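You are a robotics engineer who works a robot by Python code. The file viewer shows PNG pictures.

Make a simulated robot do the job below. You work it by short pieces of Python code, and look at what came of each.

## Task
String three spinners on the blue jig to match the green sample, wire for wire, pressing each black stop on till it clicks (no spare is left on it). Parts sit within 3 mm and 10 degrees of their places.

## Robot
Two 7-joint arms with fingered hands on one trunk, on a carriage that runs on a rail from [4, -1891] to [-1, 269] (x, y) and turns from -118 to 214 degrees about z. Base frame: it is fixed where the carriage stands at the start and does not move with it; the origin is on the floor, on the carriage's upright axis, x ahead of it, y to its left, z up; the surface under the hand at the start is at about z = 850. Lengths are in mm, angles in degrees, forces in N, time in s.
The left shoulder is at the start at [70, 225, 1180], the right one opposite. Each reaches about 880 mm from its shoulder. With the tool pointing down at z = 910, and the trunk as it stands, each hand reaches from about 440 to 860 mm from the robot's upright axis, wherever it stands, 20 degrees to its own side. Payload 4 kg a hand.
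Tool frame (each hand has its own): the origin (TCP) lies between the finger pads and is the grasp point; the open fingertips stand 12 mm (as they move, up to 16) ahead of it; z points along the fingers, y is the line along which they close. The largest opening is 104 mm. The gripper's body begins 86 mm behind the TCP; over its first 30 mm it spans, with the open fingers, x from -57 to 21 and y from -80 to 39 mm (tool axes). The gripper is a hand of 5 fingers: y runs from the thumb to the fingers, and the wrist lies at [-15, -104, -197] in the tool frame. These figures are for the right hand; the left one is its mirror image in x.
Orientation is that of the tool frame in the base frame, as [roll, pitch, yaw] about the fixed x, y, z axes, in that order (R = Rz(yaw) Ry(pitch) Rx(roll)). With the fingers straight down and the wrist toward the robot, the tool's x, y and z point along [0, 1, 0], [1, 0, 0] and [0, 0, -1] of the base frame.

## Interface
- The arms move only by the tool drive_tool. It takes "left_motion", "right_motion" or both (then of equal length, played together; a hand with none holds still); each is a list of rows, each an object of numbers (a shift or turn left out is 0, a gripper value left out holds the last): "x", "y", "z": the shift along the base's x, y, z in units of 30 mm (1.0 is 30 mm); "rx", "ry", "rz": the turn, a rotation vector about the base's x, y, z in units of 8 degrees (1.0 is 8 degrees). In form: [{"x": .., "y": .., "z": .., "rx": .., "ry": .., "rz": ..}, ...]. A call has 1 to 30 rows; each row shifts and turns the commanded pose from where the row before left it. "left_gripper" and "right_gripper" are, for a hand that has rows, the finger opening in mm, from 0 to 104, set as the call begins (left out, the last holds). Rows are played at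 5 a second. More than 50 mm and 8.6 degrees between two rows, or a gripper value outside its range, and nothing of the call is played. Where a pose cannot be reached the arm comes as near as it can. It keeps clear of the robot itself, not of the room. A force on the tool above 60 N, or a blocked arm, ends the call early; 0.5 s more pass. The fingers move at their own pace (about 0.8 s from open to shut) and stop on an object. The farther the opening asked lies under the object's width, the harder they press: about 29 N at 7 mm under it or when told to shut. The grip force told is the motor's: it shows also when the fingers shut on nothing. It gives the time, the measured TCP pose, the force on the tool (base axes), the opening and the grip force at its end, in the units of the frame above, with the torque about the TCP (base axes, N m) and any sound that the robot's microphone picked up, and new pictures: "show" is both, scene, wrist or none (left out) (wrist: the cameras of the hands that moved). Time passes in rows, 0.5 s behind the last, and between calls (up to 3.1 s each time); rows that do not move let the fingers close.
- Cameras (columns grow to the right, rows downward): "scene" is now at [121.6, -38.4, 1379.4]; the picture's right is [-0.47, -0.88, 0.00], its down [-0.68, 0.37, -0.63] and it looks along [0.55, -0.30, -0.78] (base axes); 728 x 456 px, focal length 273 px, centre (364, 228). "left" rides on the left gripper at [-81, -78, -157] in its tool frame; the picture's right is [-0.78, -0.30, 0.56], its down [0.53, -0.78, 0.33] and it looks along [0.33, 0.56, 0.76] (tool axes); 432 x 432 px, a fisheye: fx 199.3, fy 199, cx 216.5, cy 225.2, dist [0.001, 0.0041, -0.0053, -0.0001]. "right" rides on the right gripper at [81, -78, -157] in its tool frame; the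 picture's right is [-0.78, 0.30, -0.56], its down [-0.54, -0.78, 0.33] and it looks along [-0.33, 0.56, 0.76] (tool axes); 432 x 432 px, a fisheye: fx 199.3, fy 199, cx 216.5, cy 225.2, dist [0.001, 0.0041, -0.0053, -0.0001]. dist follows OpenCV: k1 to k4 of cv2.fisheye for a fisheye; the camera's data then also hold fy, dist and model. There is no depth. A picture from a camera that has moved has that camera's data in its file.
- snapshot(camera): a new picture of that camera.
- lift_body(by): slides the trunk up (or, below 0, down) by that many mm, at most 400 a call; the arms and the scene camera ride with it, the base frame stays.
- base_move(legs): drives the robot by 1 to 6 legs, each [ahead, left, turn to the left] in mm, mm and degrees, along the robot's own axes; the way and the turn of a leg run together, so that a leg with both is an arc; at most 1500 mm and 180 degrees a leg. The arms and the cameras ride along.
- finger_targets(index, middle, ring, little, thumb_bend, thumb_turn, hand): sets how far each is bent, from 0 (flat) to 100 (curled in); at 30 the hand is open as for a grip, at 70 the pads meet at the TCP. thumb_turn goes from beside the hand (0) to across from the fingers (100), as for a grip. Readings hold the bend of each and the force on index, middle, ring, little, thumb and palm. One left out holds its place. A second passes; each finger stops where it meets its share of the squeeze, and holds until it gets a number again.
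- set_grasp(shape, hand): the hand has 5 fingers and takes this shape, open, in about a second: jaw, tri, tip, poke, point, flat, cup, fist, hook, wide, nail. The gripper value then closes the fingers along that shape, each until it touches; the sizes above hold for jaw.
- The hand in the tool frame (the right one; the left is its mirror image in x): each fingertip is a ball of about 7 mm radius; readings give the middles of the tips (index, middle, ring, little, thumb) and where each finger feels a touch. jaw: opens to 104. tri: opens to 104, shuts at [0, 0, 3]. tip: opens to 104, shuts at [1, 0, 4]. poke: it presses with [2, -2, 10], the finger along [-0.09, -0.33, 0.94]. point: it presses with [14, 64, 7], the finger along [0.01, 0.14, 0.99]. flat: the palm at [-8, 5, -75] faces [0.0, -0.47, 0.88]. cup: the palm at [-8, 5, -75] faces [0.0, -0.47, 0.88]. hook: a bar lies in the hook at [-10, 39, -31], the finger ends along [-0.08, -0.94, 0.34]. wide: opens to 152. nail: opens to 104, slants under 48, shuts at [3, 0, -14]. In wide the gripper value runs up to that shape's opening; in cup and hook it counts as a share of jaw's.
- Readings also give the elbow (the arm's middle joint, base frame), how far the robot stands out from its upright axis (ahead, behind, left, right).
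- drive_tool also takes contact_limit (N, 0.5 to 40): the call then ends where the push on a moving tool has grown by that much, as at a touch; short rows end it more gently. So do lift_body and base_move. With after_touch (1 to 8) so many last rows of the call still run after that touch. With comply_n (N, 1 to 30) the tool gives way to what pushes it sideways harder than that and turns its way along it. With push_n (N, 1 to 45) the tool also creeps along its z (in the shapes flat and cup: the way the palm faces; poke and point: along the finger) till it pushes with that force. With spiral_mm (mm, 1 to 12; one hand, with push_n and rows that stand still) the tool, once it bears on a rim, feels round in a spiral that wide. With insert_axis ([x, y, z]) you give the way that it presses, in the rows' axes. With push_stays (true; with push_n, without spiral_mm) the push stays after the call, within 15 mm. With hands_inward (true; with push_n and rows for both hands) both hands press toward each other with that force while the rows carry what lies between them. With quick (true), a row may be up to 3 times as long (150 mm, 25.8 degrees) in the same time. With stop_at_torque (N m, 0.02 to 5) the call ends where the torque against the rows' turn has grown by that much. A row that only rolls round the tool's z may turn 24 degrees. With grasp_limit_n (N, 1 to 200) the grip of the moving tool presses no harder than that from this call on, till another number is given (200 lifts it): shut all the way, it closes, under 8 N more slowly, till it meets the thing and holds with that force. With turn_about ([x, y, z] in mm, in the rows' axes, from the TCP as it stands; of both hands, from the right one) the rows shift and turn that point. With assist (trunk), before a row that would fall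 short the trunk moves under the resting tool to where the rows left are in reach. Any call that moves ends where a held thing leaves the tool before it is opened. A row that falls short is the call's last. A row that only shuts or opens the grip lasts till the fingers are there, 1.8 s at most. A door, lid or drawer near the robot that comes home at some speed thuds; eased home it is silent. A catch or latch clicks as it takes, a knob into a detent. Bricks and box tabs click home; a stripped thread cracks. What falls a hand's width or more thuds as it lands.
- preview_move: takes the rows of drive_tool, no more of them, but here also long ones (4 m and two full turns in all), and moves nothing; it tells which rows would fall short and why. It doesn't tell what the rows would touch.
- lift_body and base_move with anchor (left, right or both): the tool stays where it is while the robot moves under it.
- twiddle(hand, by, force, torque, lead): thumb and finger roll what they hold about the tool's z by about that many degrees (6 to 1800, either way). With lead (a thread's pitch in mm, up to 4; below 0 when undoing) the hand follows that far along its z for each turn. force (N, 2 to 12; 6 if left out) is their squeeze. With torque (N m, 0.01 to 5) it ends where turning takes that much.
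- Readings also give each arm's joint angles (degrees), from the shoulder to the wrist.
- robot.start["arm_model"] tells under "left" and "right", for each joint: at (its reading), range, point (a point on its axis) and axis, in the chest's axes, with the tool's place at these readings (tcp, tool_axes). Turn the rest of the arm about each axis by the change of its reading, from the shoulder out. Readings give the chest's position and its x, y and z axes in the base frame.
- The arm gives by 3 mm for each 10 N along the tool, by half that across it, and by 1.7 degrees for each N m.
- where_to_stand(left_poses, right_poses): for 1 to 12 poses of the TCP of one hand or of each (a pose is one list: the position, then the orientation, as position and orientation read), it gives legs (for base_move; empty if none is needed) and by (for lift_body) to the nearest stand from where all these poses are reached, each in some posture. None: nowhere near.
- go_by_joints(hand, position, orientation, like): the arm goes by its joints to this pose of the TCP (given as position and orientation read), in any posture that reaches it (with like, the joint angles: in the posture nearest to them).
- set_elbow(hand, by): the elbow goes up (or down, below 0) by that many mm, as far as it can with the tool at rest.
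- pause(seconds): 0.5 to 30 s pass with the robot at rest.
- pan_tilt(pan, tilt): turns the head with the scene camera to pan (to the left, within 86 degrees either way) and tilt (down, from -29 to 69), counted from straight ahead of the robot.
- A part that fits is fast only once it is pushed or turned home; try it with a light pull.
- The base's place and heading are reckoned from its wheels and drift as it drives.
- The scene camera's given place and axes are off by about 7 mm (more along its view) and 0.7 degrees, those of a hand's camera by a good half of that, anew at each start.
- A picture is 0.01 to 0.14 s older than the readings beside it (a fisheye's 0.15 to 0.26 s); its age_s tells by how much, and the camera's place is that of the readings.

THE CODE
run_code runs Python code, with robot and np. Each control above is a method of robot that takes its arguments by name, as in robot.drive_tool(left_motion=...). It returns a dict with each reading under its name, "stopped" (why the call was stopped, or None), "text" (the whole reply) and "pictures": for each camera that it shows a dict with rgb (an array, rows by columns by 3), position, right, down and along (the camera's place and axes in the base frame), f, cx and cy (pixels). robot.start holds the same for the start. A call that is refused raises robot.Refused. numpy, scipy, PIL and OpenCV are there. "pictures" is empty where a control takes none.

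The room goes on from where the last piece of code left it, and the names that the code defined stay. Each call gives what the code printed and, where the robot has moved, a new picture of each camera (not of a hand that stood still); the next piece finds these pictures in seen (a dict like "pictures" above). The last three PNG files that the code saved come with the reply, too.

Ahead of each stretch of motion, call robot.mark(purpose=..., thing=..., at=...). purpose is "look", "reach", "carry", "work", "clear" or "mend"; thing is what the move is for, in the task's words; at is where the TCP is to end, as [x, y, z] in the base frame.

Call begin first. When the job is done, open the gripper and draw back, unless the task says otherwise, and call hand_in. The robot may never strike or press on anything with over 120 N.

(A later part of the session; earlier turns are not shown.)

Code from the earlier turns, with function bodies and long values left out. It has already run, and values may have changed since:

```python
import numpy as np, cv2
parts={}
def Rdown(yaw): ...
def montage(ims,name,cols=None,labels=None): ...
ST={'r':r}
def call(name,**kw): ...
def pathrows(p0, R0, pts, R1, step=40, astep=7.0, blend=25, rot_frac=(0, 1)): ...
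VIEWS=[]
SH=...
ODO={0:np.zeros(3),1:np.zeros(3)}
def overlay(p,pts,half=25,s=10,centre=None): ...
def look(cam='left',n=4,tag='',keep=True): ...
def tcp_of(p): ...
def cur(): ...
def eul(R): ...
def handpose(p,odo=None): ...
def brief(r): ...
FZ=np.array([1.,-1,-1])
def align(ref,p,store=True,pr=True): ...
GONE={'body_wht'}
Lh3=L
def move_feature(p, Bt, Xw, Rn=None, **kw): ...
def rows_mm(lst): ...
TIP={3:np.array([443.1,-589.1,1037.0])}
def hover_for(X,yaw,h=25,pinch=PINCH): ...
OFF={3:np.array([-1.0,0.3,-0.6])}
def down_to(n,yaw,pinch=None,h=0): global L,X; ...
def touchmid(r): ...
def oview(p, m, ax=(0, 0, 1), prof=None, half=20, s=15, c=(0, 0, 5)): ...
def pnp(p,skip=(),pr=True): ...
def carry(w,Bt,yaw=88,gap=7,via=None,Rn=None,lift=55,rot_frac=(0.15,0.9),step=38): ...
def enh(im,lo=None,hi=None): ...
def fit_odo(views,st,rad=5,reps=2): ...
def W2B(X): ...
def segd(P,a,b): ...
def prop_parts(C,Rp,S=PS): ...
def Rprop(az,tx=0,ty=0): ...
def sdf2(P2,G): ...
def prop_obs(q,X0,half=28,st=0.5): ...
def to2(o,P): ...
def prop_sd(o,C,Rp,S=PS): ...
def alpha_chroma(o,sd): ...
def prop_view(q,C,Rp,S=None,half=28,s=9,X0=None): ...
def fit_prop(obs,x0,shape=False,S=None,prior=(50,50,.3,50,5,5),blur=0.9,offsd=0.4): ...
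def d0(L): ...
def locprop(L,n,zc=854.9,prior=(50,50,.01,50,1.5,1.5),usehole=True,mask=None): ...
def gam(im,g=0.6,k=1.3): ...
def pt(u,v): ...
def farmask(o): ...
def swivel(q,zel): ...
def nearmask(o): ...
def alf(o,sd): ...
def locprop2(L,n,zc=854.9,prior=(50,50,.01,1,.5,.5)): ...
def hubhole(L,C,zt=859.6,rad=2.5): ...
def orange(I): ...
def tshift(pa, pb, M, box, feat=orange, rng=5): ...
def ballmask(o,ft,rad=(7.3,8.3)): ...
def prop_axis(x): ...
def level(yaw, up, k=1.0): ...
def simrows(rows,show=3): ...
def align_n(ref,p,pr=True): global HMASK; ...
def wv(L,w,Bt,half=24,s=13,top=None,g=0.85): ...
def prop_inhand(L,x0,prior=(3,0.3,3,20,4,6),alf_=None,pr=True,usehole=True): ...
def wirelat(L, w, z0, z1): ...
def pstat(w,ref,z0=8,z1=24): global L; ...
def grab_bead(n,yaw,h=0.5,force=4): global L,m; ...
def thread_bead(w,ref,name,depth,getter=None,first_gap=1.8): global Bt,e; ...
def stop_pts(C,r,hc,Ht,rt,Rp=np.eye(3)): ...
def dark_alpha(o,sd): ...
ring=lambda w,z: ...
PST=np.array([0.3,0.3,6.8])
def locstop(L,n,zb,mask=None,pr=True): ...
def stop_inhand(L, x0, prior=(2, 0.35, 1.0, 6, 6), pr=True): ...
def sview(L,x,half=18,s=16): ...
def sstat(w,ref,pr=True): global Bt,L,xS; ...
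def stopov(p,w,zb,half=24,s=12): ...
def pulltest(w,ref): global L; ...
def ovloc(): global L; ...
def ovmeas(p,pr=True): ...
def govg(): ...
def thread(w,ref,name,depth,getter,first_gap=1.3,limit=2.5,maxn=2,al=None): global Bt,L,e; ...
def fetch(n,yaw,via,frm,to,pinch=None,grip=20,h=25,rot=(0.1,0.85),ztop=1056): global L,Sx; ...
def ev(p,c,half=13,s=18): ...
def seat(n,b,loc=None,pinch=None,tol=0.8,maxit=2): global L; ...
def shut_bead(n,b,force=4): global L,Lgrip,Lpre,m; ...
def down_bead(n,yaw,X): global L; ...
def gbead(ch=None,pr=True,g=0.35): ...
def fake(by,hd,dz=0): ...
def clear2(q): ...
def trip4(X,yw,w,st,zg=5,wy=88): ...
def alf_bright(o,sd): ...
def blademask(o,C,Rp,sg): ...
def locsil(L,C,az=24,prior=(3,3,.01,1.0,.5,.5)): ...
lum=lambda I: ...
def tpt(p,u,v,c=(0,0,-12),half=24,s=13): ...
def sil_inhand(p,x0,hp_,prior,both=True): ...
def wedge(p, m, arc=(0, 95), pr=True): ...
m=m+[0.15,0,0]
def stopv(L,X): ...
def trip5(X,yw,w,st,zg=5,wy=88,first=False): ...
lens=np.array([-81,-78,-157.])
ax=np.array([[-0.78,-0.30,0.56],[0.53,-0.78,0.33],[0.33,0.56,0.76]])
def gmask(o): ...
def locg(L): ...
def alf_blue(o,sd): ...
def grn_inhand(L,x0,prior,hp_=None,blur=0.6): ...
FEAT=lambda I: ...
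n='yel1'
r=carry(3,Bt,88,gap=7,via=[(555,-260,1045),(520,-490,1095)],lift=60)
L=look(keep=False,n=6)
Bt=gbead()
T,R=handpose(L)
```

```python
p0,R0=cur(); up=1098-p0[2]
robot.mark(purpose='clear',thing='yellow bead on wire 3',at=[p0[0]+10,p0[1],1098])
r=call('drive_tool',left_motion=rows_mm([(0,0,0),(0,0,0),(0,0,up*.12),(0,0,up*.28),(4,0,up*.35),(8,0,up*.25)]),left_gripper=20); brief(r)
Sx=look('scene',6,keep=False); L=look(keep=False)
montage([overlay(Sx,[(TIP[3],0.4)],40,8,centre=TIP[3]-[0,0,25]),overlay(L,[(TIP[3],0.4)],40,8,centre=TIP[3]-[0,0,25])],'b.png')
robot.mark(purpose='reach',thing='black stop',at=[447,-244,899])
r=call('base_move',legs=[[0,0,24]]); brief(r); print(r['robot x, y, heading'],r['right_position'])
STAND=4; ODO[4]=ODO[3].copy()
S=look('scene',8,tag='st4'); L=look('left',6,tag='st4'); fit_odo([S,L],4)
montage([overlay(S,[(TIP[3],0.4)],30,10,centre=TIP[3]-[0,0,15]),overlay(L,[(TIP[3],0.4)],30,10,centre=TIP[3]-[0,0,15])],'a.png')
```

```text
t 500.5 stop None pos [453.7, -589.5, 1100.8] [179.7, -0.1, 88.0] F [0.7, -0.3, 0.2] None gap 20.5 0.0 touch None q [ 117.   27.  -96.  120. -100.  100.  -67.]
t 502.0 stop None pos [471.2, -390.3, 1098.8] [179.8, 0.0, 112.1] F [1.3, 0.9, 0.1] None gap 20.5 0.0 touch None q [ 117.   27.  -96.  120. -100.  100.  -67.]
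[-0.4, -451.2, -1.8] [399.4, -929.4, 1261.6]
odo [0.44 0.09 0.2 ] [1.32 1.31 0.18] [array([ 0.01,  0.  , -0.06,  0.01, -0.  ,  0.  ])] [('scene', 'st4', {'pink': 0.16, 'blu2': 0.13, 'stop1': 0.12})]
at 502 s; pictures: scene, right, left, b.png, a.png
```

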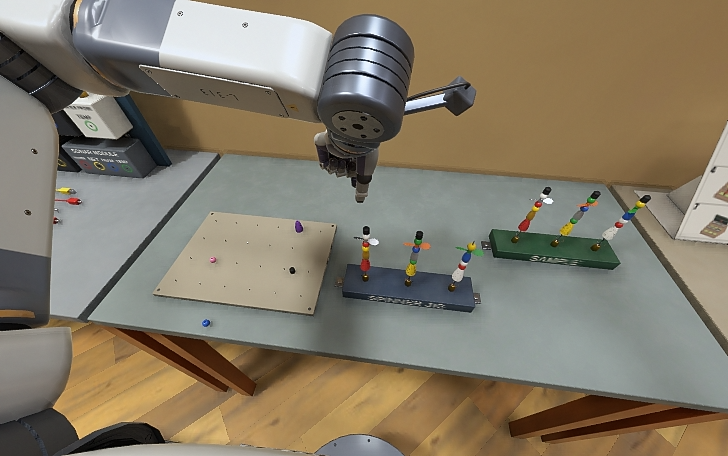

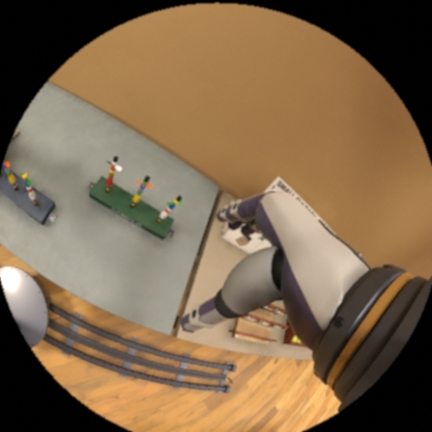

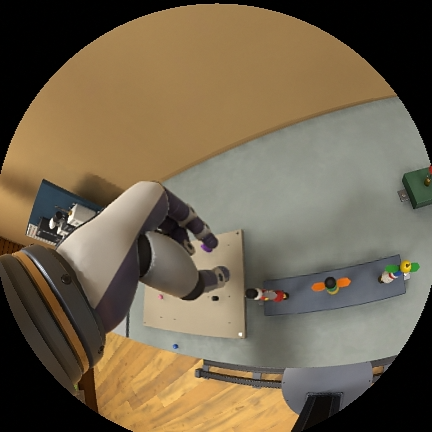

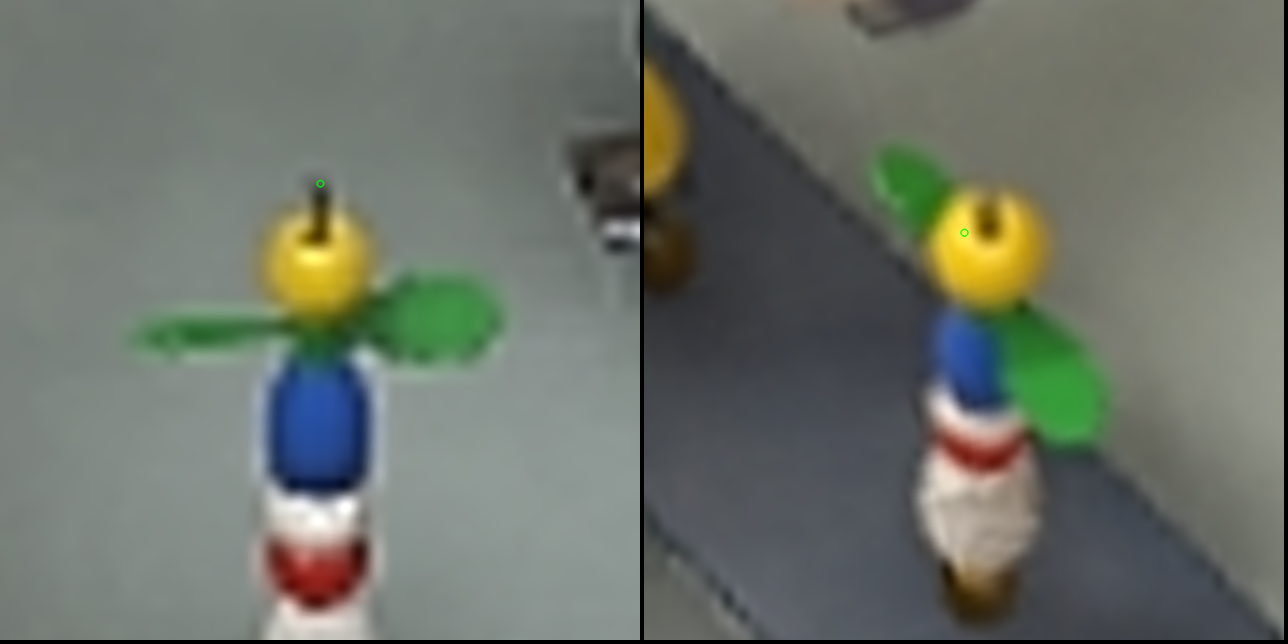

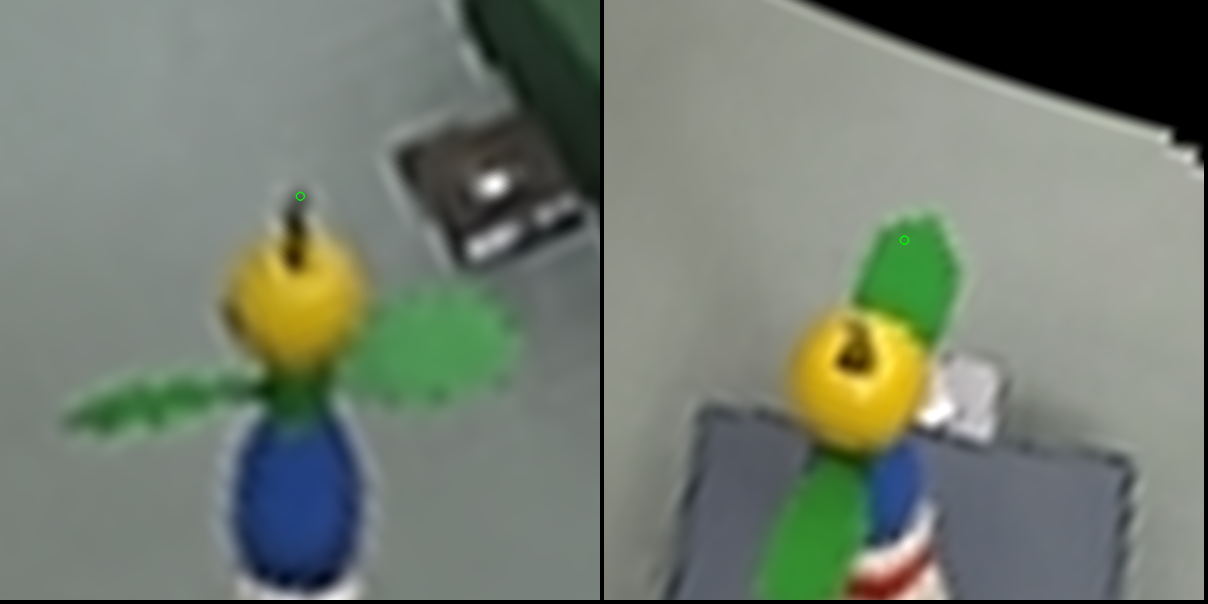

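```python
L=look('left',6,keep=False); print(tcp_of(L)[0],ST['r']['left_position'],eul(tcp_of(L)[1]))
montage([overlay(L,[(TIP[w]+[0,0,6],3)],25,8,centre=TIP[w]) for w in(1,2,3)]+[overlay(L,[(parts['stop1'],6)],25,8,centre=parts['stop1'])],'a.png')
n='stop1'; yaw=100
H=W2B(hover_for(parts[n],yaw,25,np.array(PST))); p0,R0=cur()
rows=pathrows(p0,R0,[(462,-290,1080),H+[1,0,70],H],Rdown(yaw),45,blend=60,rot_frac=(0.1,0.85))
s=robot.preview_move(left_motion=rows+rows_mm([(0,0,-26)])).get('left hand would fall short'); print(len(rows),s); simrows(rows+rows_mm([(0,0,-26)]),show=3)
```

```text
[ 471.9 -391.9 1098.5] [471.2, -390.3, 1098.8] [180.    0.1 112. ]
8 None
[ 470. -373. 1095.] [180.   0. 112.] {'wrist': 222, 'fore': 228, 'flange': 142, 'hand': 78, 'cam': 189} [354.0, -78.0, 1315.0]
[ 456. -272. 1037.] [180.   0. 106.] {'wrist': 209, 'fore': 211, 'flange': 145, 'hand': 106, 'cam': 144} [291.0, 28.0, 1261.0]
[ 447. -244.  919.] [180.   0. 100.] {'wrist': 167, 'fore': 168, 'flange': 135, 'hand': 138, 'cam': 78} [272.0, 54.0, 1200.0]
[ 447. -244.  873.] [180.   0. 100.] {'wrist': 147, 'fore': 155, 'flange': 135, 'hand': 138, 'cam': 70} [281.0, 48.0, 1179.0]
min {'wrist': 147, 'fore': 155, 'flange': 135, 'hand': 78, 'cam': 70} [  92.   58. -118.  136. -147.   76.  -77.]
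at 502 s; pictures: scene, a.png
```

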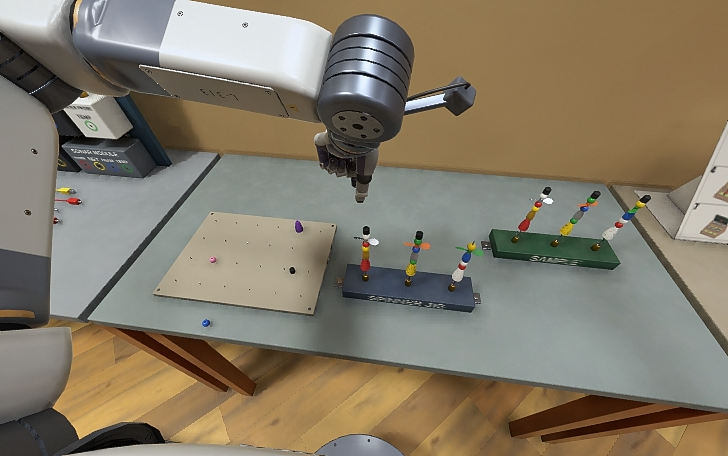

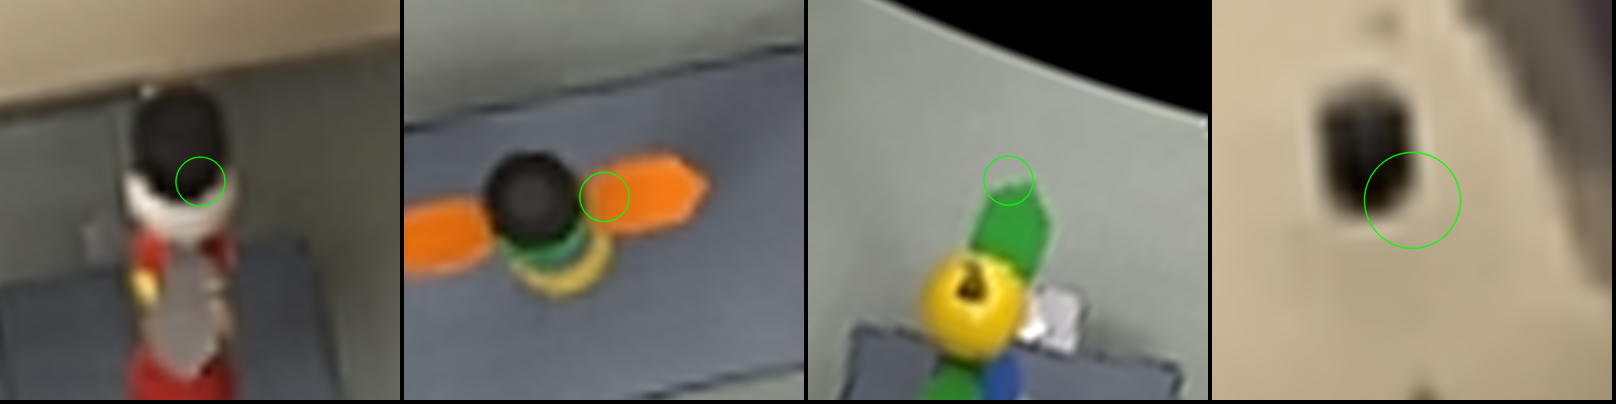

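```python
sn=robot.snapshot(camera='left'); print(sn['pictures']['left'].get('age_s'),sn.get('clock'))
T,R=handpose(L); ft=np.array(ST['r']['left_fingertips'])+[1.1,0.95,0.5]
S=look('scene',6,keep=False)
BOX=np.array([lens+a*12*ax[0]+b*11*ax[1]+c*ax[2] for a in(-1,1) for b in(-1,1) for c in(0,-20)])
S3=VIEWS[65]; T3,R3=handpose(VIEWS[66]); ft3=np.array(VIEWS[66]['r']['left_fingertips'])+[1.1,0.95,0.5]
montage([overlay(S,[(T+R@ft[4],7),(T+R@ft[0],7)],30,7,centre=T),overlay(S,[(T+R@P,0.5) for P in BOX],30,7,centre=T+R@lens),overlay(S3,[(T3+R3@ft3[4],7),(T3+R3@ft3[0],7)],30,7,centre=T3),overlay(S3,[(T3+R3@P,0.5) for P in BOX],30,7,centre=T3+R3@lens)],'a.png')
```

```text
0.209 None
at 502 s; pictures: a.png
```

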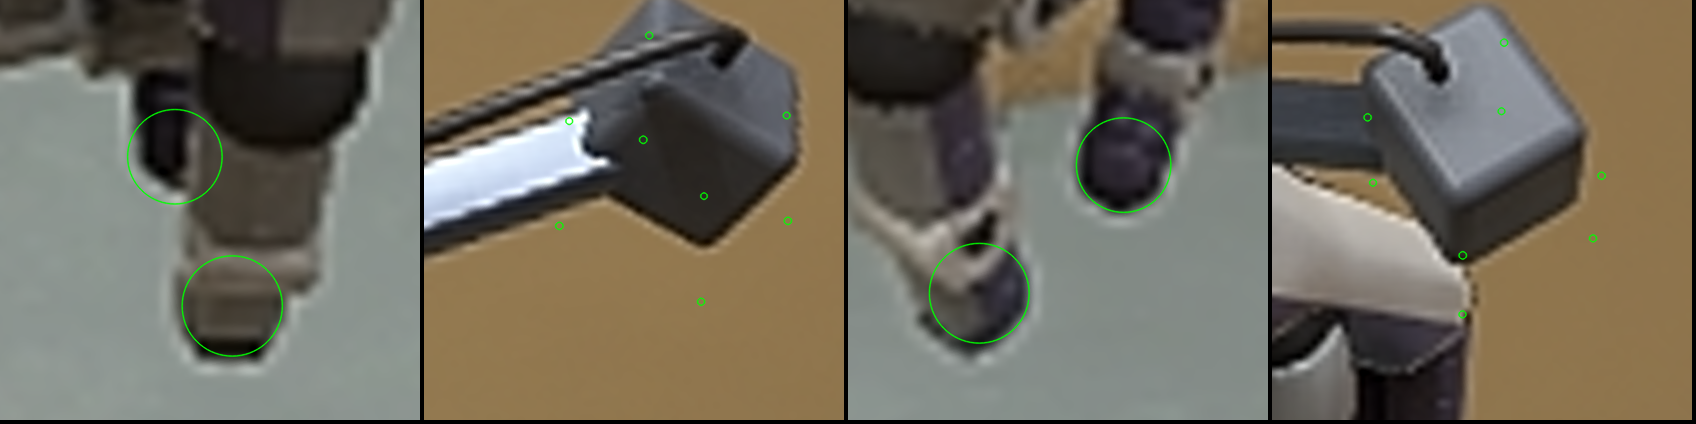

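```python
robot.mark(purpose='reach',thing='black stop',at=list(H))
r=call('drive_tool',left_motion=rows+rows_mm([(0,0,0)]*3)); brief(r)
L=look(tag='hov_'+n,n=6); pnp(L,skip=(n,)); X=locstop(L,n,862); T,R=handpose(L); print('pin in tool',(R.T@(np.array([451,-222,866])-T)).round(1))
montage([stopv(L,X)],'a.png')
```

```text
t 504.2 stop None pos [446.6, -246.7, 901.6] [179.9, -0.1, 100.1] F [0.3, 0.0, 0.5] [0.02, 0.24, -0.33] gap 20.5 0.0 touch None q [  95.   59. -115.  138. -142.   79.  -79.]
pnp {'blu2': 0.34} pins [0.4  0.35 0.25 0.46 0.22 0.6  0.3 ] dv [ 0.09  0.19  0.7   0.03  0.03 -0.1 ] sd [0.18 0.23 0.32]
stop1 [ 447.1 -243.6  867.4] was [ 447.1 -243.8  867.4] in tool [1.84, 1.13, 32.83]
pin in tool [22.4  8.8 34.2]
at 504 s; pictures: scene, left, a.png
```

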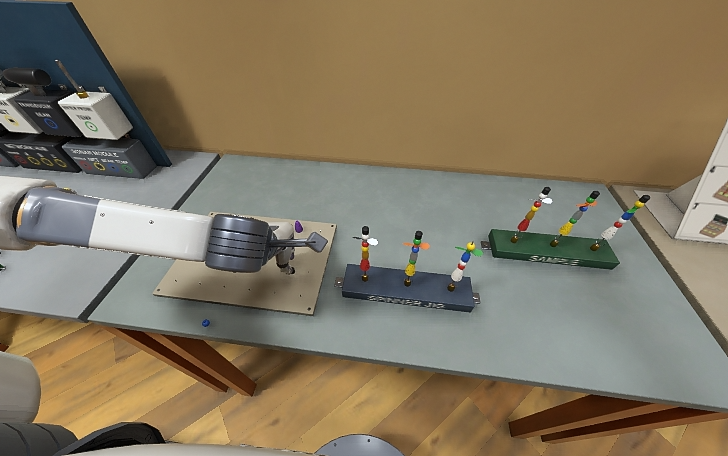

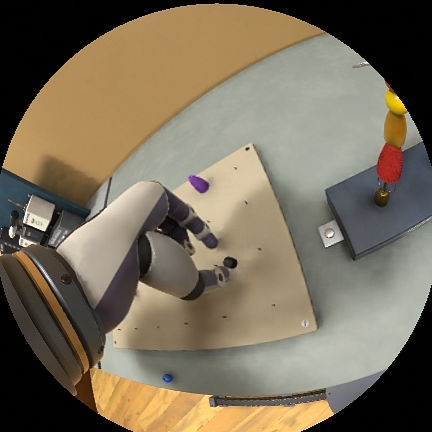

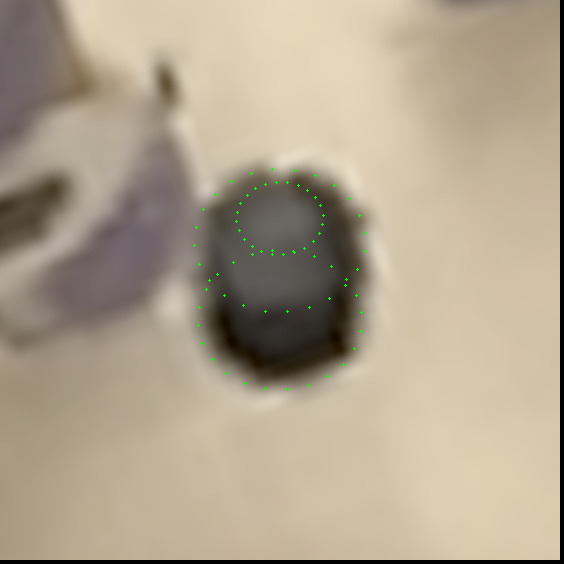

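```python
parts[n]=(X+parts[n])/2
robot.mark(purpose='reach',thing='black stop',at=list(W2B(parts[n]+[0,0,6.8])))
b=down_to(n,yaw,np.array([0.0,0.1,6.8]),0.0); X=locstop(L,n,862); T,R=handpose(L)
b=seat(n,R.T@((X+parts[n])/2-T),loc=lambda L,n:locstop(L,n,862),pinch=np.array([0.0,0.1,6.8]),tol=1.0,maxit=1); print(b,ST['r'].get('left_touch'))
montage([stopv(L,parts[n])],'a.png')
```

```text
shift [0.71, 1.94, -26.02]
t 505.9 stop None pos [447.8, -243.9, 874.6] [179.8, 0.0, 100.1] F [0.1, 0.0, 2.2] [0.12, -0.05, 1.24] gap 20.6 0.1 touch [[-2.9, 19.0, 12.4], None, None, None, [-3.5, -21.3, 11.9]] q [  92.   58. -118.  136. -147.   76.  -77.]
pnp {'blu2': 0.32} pins [0.21 0.15 0.39 0.35 0.12 0.6  0.48] dv [-1.19  0.24  0.06  0.02  0.03 -0.12] sd [0.17 0.21 0.28]
part in tool (map) [-0.09, -0.59, 6.72]
stop1 [ 447.8 -243.2  867.4] was [ 447.1 -243.7  867.4] in tool [0.33, 0.19, 6.72]
[ 0.1 -0.2  6.7] [[-2.9, 19.0, 12.4], None, None, None, [-3.5, -21.3, 11.9]]
at 506 s; pictures: scene, left, a.png
```

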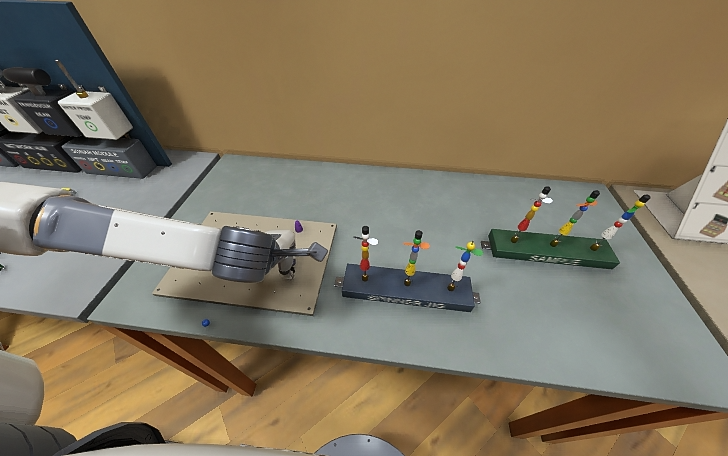

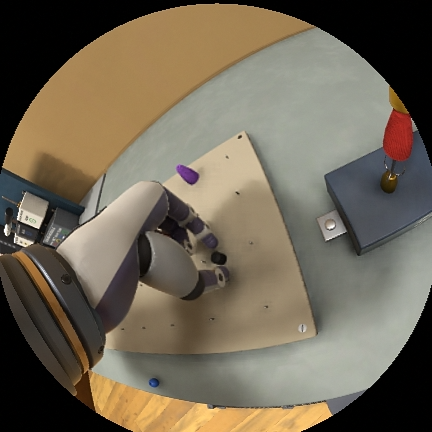

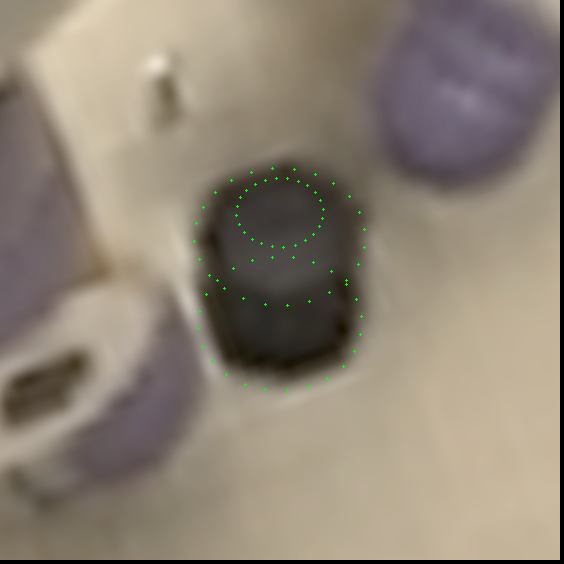

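```python
Lpre=L
r=call('drive_tool',left_motion=rows_mm([(0,0,0.5),(0,0,0),(0,0,0)]),left_gripper=0,grasp_limit_n=4); brief(r); print(r['left_fingertips'],touchmid(r))
L=Lgrip=look(keep=False,n=8)
xS=stop_inhand(L,[-0.3,0.1,-12.0,0,0],prior=(2,0.6,0.4,5,5))
montage([sview(Lpre,np.array([b[0],-b[1],-12.0,0,0])),sview(L,xS)],'a.png')
```

```text
t 507.1 stop None pos [447.4, -243.9, 874.6] [179.9, -0.1, 100.1] F [-0.4, 0.2, -0.7] [0.3, 0.09, 0.86] gap 9.0 4.1 touch [[-0.6, 5.1, 4.4], None, None, None, [0.3, -5.7, 3.5]] q [  92.   58. -118.  136. -146.   76.  -77.]
[[-0.7, 9.5, 4.6], [8.1, -4.4, -50.3], [25.6, -7.1, -58.1], [35.5, -8.2, -65.4], [0.4, -12.1, 2.7]] [-0.1 -0.3  4. ]
  stop base [0.21, 0.08, 11.91] tilt [2.9 0.4] sd [0.3 0.3 0.4 3.1 2.9]
at 507 s; pictures: scene, left, a.png
```

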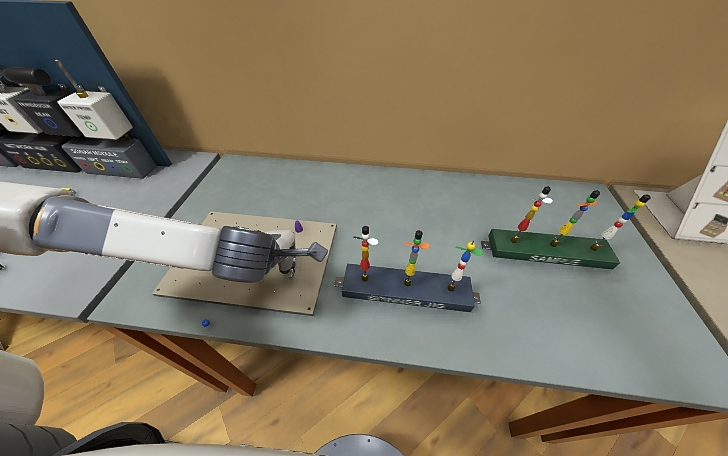

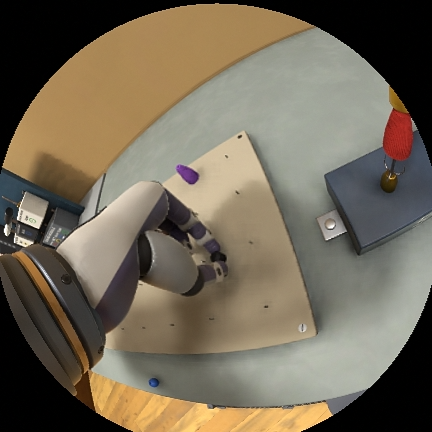

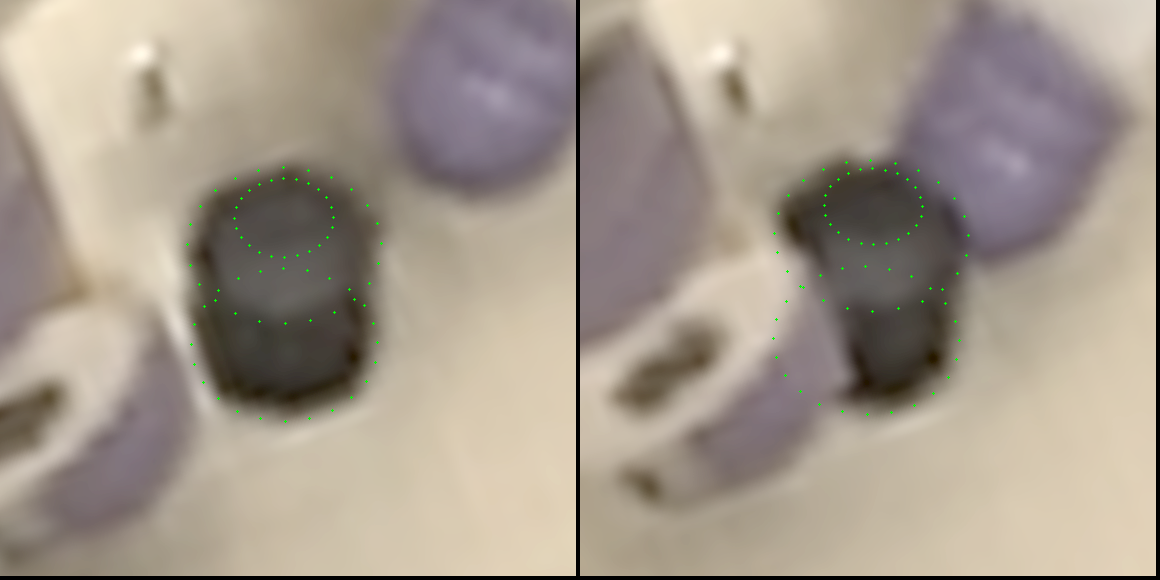

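```python
p0,R0=cur(); print(p0,eul(R0),ST['r']['clock'],ST['r']['left_finger_gap'],ST['r']['left_finger_force'],n,n in GONE,STAND,xS)
Bt=xS[:3]*FZ; OFF[3]=W2B(TIP[3])-TIP[3]+np.array([0.8,-0.5,-0.5]); print(OFF[3])
H=TIP[3]+[0,0,7]-Rdown(88)@Bt+OFF[3]
rows=pathrows(p0,R0,[p0+[0,0,60],(470,-285,1090),(470,-500,1098),H+[0,8,22],H],Rdown(88),38,blend=45,rot_frac=(0.15,0.9))
print(len(rows),robot.preview_move(left_motion=rows+rows_mm([(0,0,-20)])).get('left hand would fall short')); simrows(rows,show=2)
```

```text
[ 448.2 -243.8  874. ] [180.   -0.  100.2] 507.1 9.0 4.1 stop1 False 4 [  0.2  -0.1 -11.9   2.9   0.4]
[-0.7 -0.6 -0.5]
16 None
[ 448. -244.  890.] [180.  -0. 100.] {'wrist': 153, 'fore': 158, 'flange': 135, 'hand': 138, 'cam': 70} [277.0, 50.0, 1186.0]
[ 452. -250.  958.] [180.  -0. 100.] {'wrist': 181, 'fore': 179, 'flange': 133, 'hand': 131, 'cam': 93} [272.0, 52.0, 1217.0]
[ 461. -269. 1028.] [180.  -0.  98.] {'wrist': 209, 'fore': 213, 'flange': 147, 'hand': 113, 'cam': 141} [277.0, 42.0, 1251.0]
[ 469. -306. 1087.] [180.  -0.  96.] {'wrist': 235, 'fore': 243, 'flange': 165, 'hand': 103, 'cam': 189} [297.0, 12.0, 1286.0]
[ 470. -379. 1093.] [180.  -0.  93.] {'wrist': 223, 'fore': 230, 'flange': 142, 'hand': 77, 'cam': 193} [341.0, -51.0, 1308.0]
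[ 470. -452. 1096.] [180.  -0.  91.] {'wrist': 224, 'fore': 231, 'flange': 142, 'hand': 77, 'cam': 194} [370.0, -120.0, 1320.0]
[ 461. -524. 1091.] [180.  -0.  89.] {'wrist': 216, 'fore': 222, 'flange': 130, 'hand': 68, 'cam': 191} [385.0, -190.0, 1324.0]
[ 442. -584. 1071.] [180.   0.  88.] {'wrist': 214, 'fore': 214, 'flange': 122, 'hand': 54, 'cam': 184} [389.0, -253.0, 1316.0]
[ 442. -590. 1055.] [180.   0.  88.] {'wrist': 201, 'fore': 202, 'flange': 107, 'hand': 38, 'cam': 169} [391.0, -261.0, 1309.0]
min {'wrist': 153, 'fore': 158, 'flange': 107, 'hand': 38, 'cam': 70} [ 113.   -1.  -96.  104. -106.   87.  -74.]
at 507 s; pictures: scene
```

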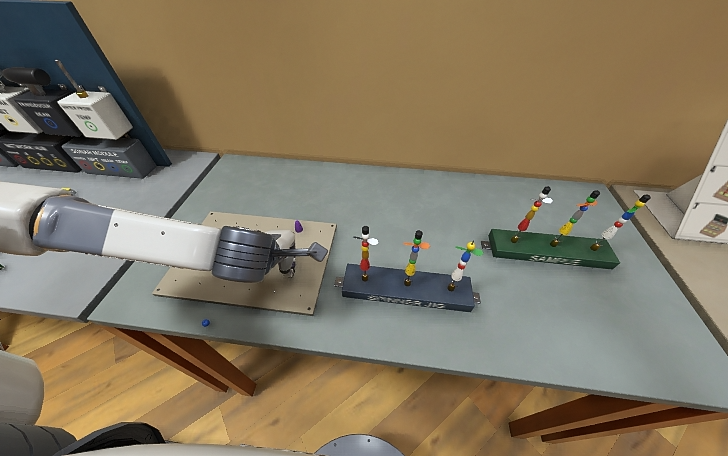

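```python
GONE.add(n)
robot.mark(purpose='carry',thing='black stop to wire 3',at=list(H))
r=carry(3,Bt,88,gap=7,via=[(470,-285,1090),(470,-500,1098)],lift=60)
print(r['left_fingertips'],touchmid(r))
L=look(keep=False,n=8); L['dv']=d0(L); align(Lh3,L); xS=stop_inhand(L,xS,prior=(1.5,0.8,0.6,4,4)); Bt=xS[:3]*FZ
T,R=handpose(L); print('hole-tip',(T+R@Bt-TIP[3]).round(2))
montage([sview(L,xS),wv(L,3,Bt,24,12)],'a.png')
```

```text
t 511.3 stop None pos [440.5, -591.2, 1058.7] [179.8, 0.1, 87.9] F [0.0, -0.1, 1.1] [0.01, -0.35, -0.07] gap 8.9 4.1 touch [[-1.2, 6.0, 4.3], None, None, None, [-0.1, -6.1, 3.3]] q [ 113.   -1.  -96.  104. -106.   88.  -74.]
[[-0.7, 9.5, 4.6], [8.2, -2.7, -55.5], [25.1, -5.6, -60.7], [36.6, -7.9, -68.3], [0.4, -12.1, 2.7]] [-0.7 -0.   3.8]
align 19016 cc 0.77 [-2.49  1.09  2.02 -0.06 -0.01 -0.11] sd [0.09 0.08 0.06 0.01 0.02 0.01]
  stop base [0.24, 0.09, 11.79] tilt [ 4.7 -0.3] sd [0.3 0.4 0.5 2.9 2.4]
hole-tip [-2.  -0.5 10.3]
at 511 s; pictures: scene, left, a.png
```

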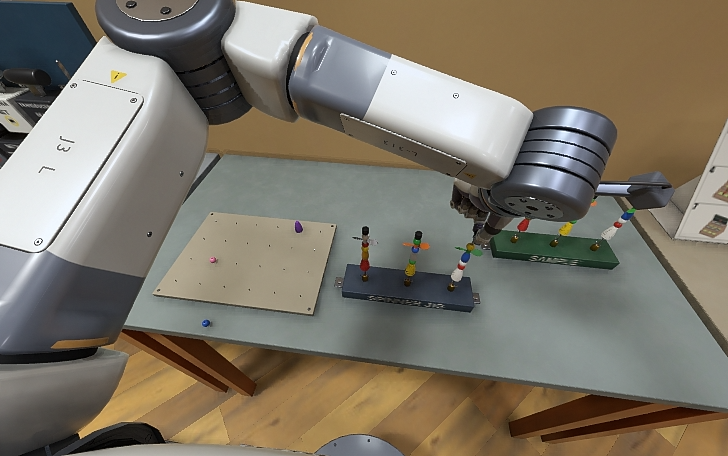

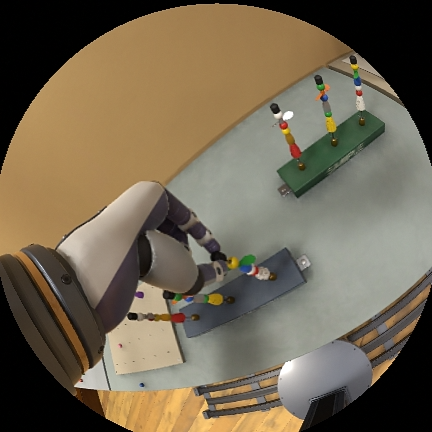

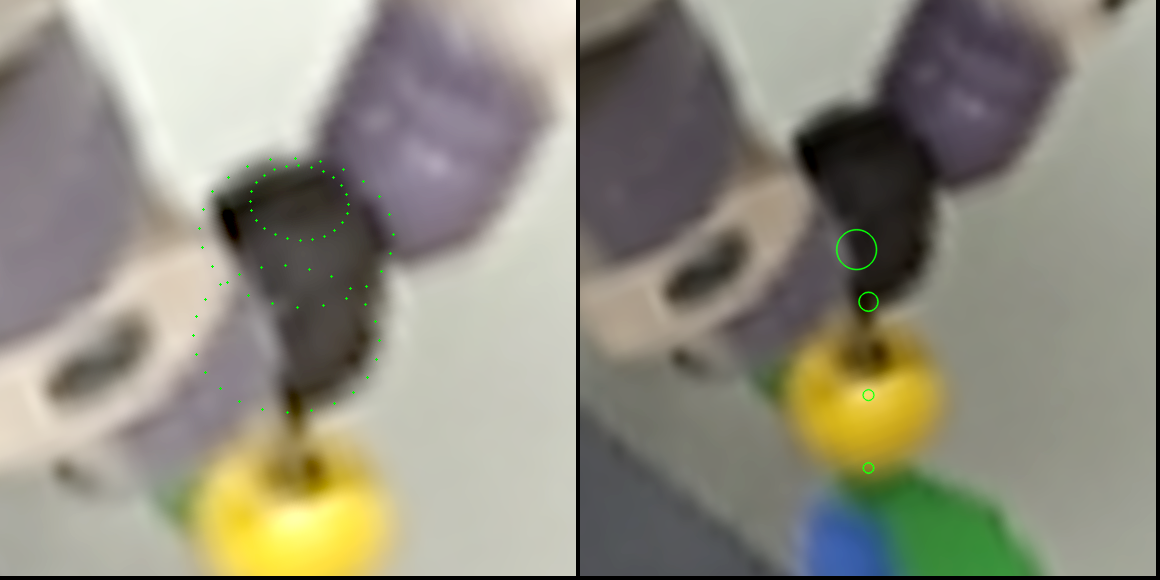

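```python
r=move_feature(L,Bt,TIP[3]+[-0.3,-0.1,1.3],None,step=12,still=3,contact_limit=3)
e=sstat(3,Lh3)
```

```text
shift [1.7, 0.42, -9.01]
t 512.5 stop None pos [440.9, -589.7, 1049.1] [179.8, 0.1, 87.9] F [0.1, 0.1, -0.8] [0.27, -0.16, -0.35] gap 8.9 3.7 touch [[-1.3, 6.1, 3.3], None, None, None, [0.4, -5.4, 2.7]] q [ 112.   -1.  -97.  104. -106.   87.  -74.]
  stop base [0.23, 0.09, 11.78] tilt [ 5.1 -0.1] sd [0.2 0.3 0.2 2.4 2.1]
hole-tip [0.01, -0.62, 0.95]
at 512 s; pictures: scene, left, a.png
```

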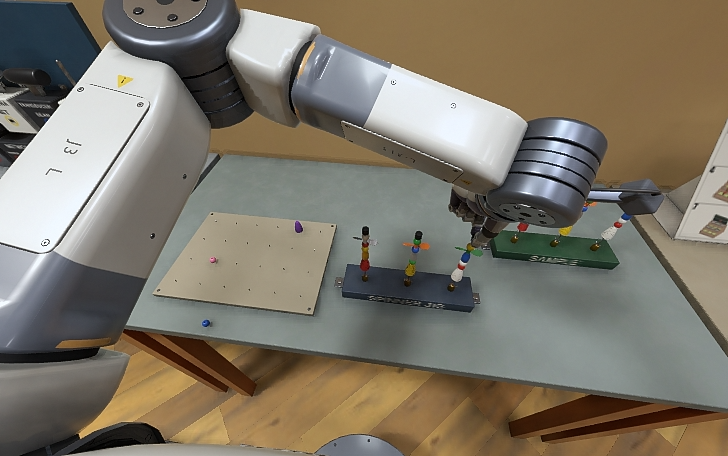

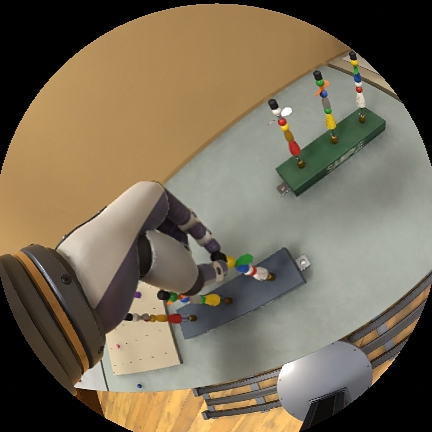

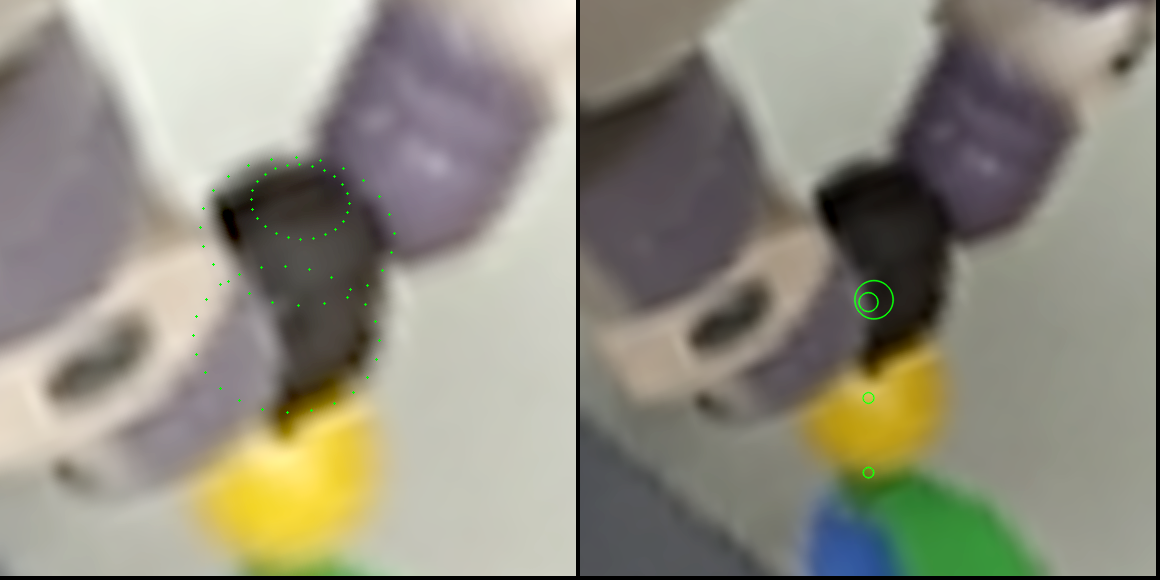

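```python
robot.mark(purpose='work',thing='set the black stop on wire 3',at=list(W2B(TIP[3]+[0,0,5.5])))
r=call('drive_tool',left_motion=rows_mm([(0,0.35,-0.7)]+[(0,0,-0.9)]*9+[(0,0,0)]*2),contact_limit=2.5); brief(r)
e=sstat(3,Lh3)
```

```text
t 515.3 stop stopped in row 12 (left hand): the force on the tool changed by as much as was asked; the commanded pose now lies on the row's line, as far along as the tool got pos [441.5, -588.3, 1040.6] [179.8, 0.1, 87.9] F [0.9, -1.1, 0.6] [-1.04, -0.18, 3.24] gap 8.9 3.8 touch [[0.5, 5.3, 2.9], None, None, None, [-1.1, -6.6, 2.4]] q [ 111.   -1.  -98.  105. -107.   87.  -73.]
  >> stopped in row 12 (left hand): the force on the tool changed by as much as was asked; the commanded pose now lies on the row's line, as far along as the tool got
  stop base [0.87, 0.95, 11.75] tilt [5.3 0.1] sd [0.2 0.3 0.2 2.4 2.1]
hole-tip [1.22, 0.97, -7.17]
at 515 s; pictures: scene, left, a.png
```

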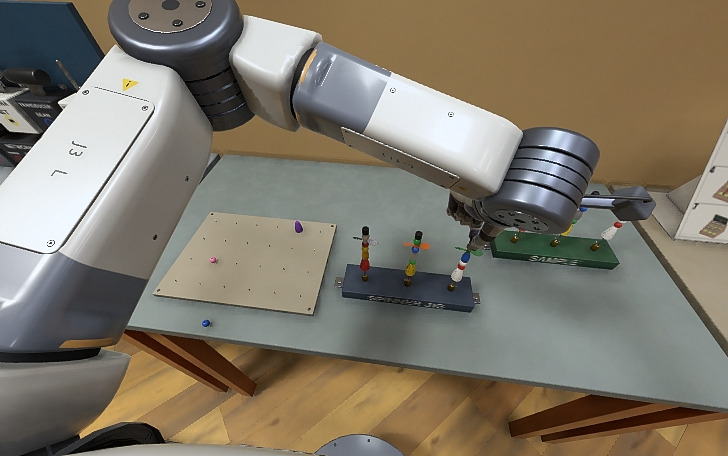

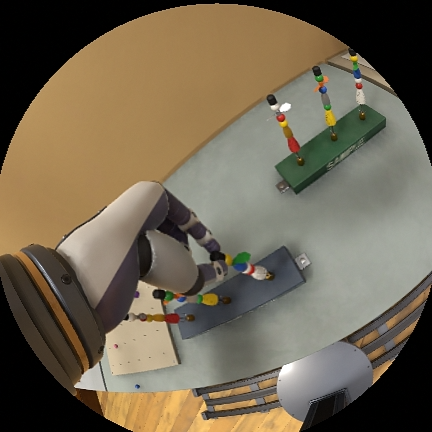

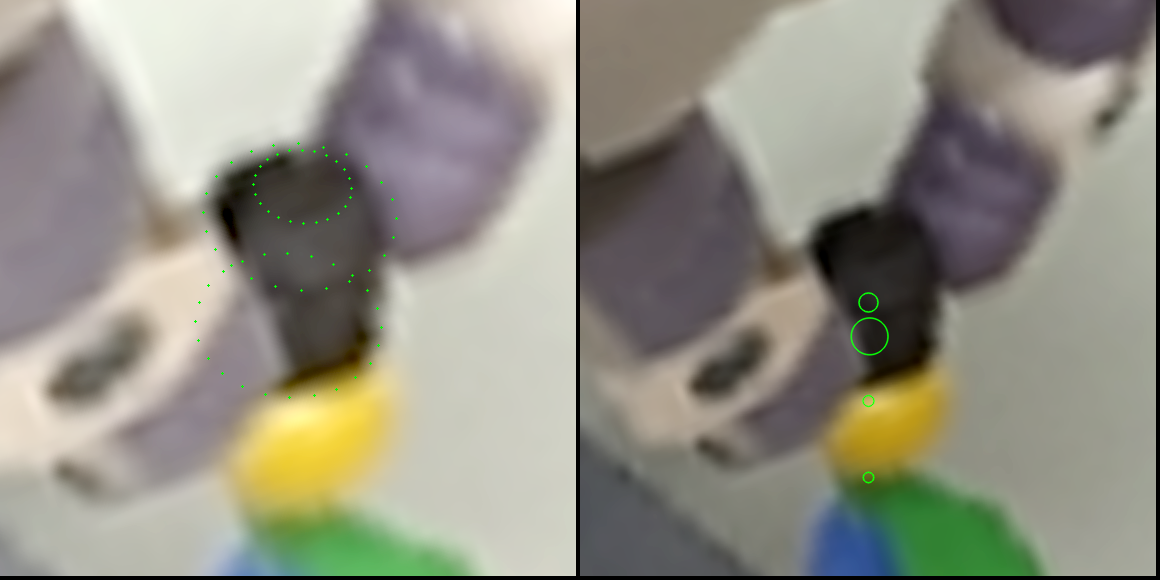

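```python
T,R=handpose(L); tgt=TIP[3]-R@np.array([0.3,0.45,0]); tgt[2]=1058.8; d=tgt-T; print(d)
robot.mark(purpose='work',thing='press the black stop of wire 3 till it clicks',at=list(W2B(TIP[3]+[0,0,15])))
r=call('drive_tool',left_motion=rows_mm([(0,0,0),(0,0,0),(0,0,d[2]*0.3),d*[0.5,0.5,0.4],d*[0.5,0.5,0.3],(0,0,0),(0,0,0)]),left_gripper=20); brief(r)
L=look(keep=False,n=8); L['dv']=d0(L); align(Lh3,L); T,R=handpose(L); print('TCP-tip',(T-TIP[3]).round(2),'wire in tool',(R.T@(TIP[3]-T)).round(2))
Sx=look('scene',8,keep=False); Lunseat=L
montage([stopov(L,3,1031.3),stopov(Sx,3,1031.3)],'a.png')
```

```text
[-0.7 -0.5 17.2]
t 517.4 stop None pos [441.8, -589.5, 1058.2] [-179.9, 0.1, 87.8] F [0.4, -1.0, -0.2] [-0.16, 0.11, 0.23] gap 19.8 0.1 touch None q [ 113.   -1.  -96.  104. -105.   88.  -74.]
align 19016 cc 0.76 [-1.6   0.8   0.83 -0.08 -0.08 -0.13] sd [0.09 0.08 0.06 0.01 0.02 0.01]
TCP-tip [-1.9 -0.7 22.1] wire in tool [ 0.9  1.8 22.1]
at 517 s; pictures: scene, left, a.png
```

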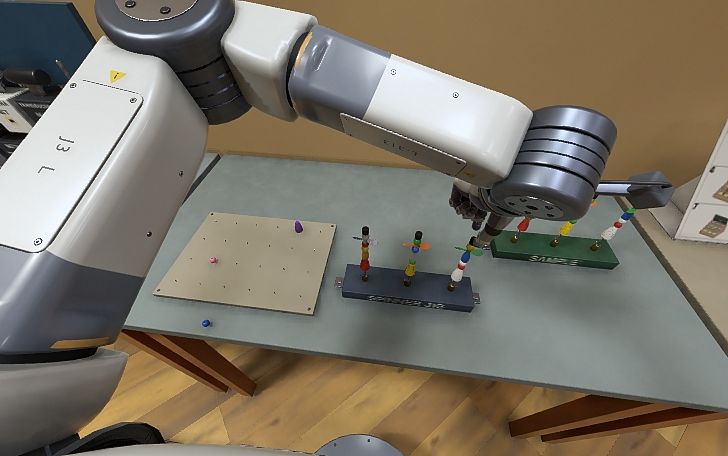

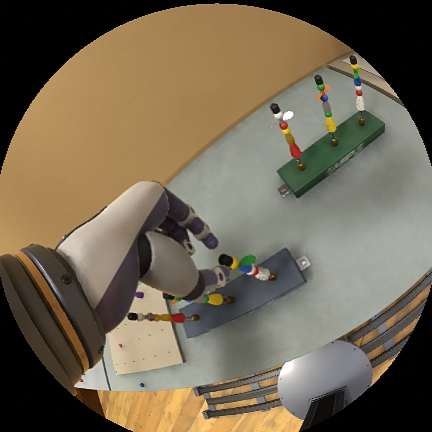

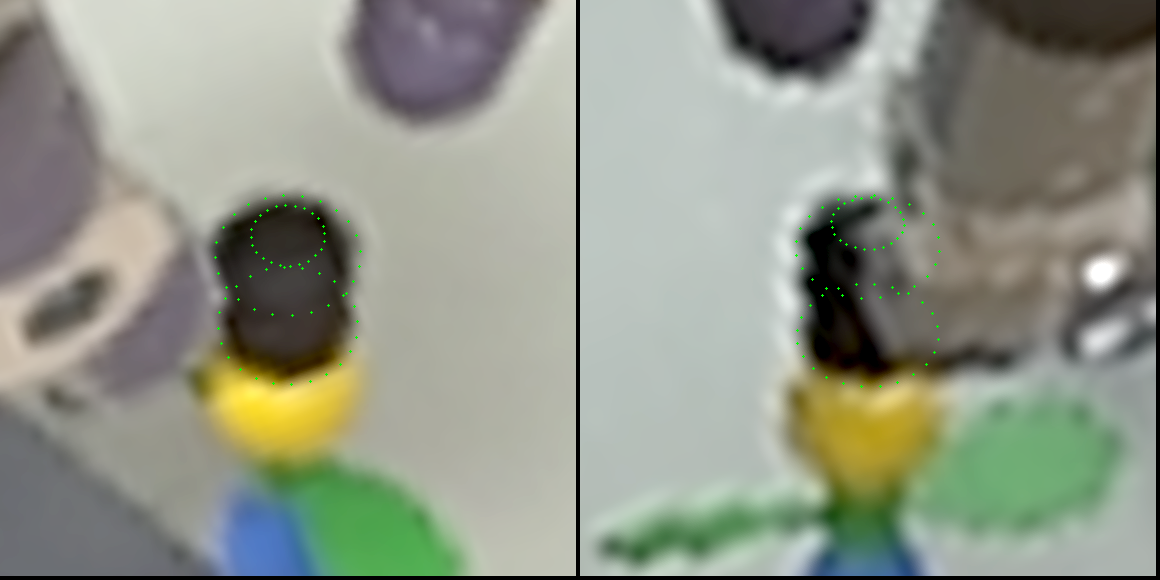

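```python
r=call('drive_tool',left_motion=rows_mm([(1.1,0.5,0),(0,0,0),(0,0,0)]),left_gripper=0,grasp_limit_n=20); brief(r); print(r['left_fingertips'])
L=look(keep=False,n=5); L['dv']=d0(L); align(Lh3,L,pr=False); T,R=handpose(L); d=TIP[3]-R@np.array([0.2,0.3,0])-T; print('TCP-tip',(T-TIP[3]).round(2))
cx,cy=np.clip(0.6*d[:2],-1,1)
r=call('drive_tool',left_motion=rows_mm([(cx,cy,-1.5),(0,0,-1.5)]+[(0,0,-1)]*8+[(0,0,0)]*2),contact_limit=12); brief(r); print(r['left_fingertips'],r['left_finger forces'])
L=look(keep=False,n=6); L['dv']=d0(L); align(Lh3,L,pr=False); T,R=handpose(L); print('TCP-tip',(T-TIP[3]).round(2))
montage([stopov(L,3,1029.6)],'a.png')
```

```text
t 518.5 stop None pos [442.0, -589.2, 1057.7] [179.9, 0.1, 87.8] F [-0.4, 0.5, 0.0] [-0.04, -0.05, -0.34] gap 0.0 5.0 touch None q [ 113.   -0.  -96.  104. -106.   88.  -74.]
[[-1.5, 4.0, 4.1], [8.7, -3.7, -46.5], [24.9, -6.9, -55.5], [36.1, -7.9, -61.5], [0.3, -8.2, 3.0]]
TCP-tip [-0.5  0.4 22.4]
t 521.1 stop None pos [443.1, -589.5, 1051.9] [179.7, 0.4, 88.0] F [1.9, 0.7, 8.4] [1.48, 1.36, 8.2] gap 0.0 20.7 touch None q [ 112.   -1.  -97.  104. -106.   87.  -74.]
  >> heard: snap
[[-2.0, 1.9, 4.1], [9.4, -2.5, -59.2], [24.7, -3.4, -66.2], [36.8, -6.0, -70.3], [3.6, -4.6, 3.1]] [0.0, 0.0, 0.1, 0.1, 0.0, 0.0]
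TCP-tip [ 0.9 -0.6 15.2]
at 521 s; pictures: scene, left, a.png
```

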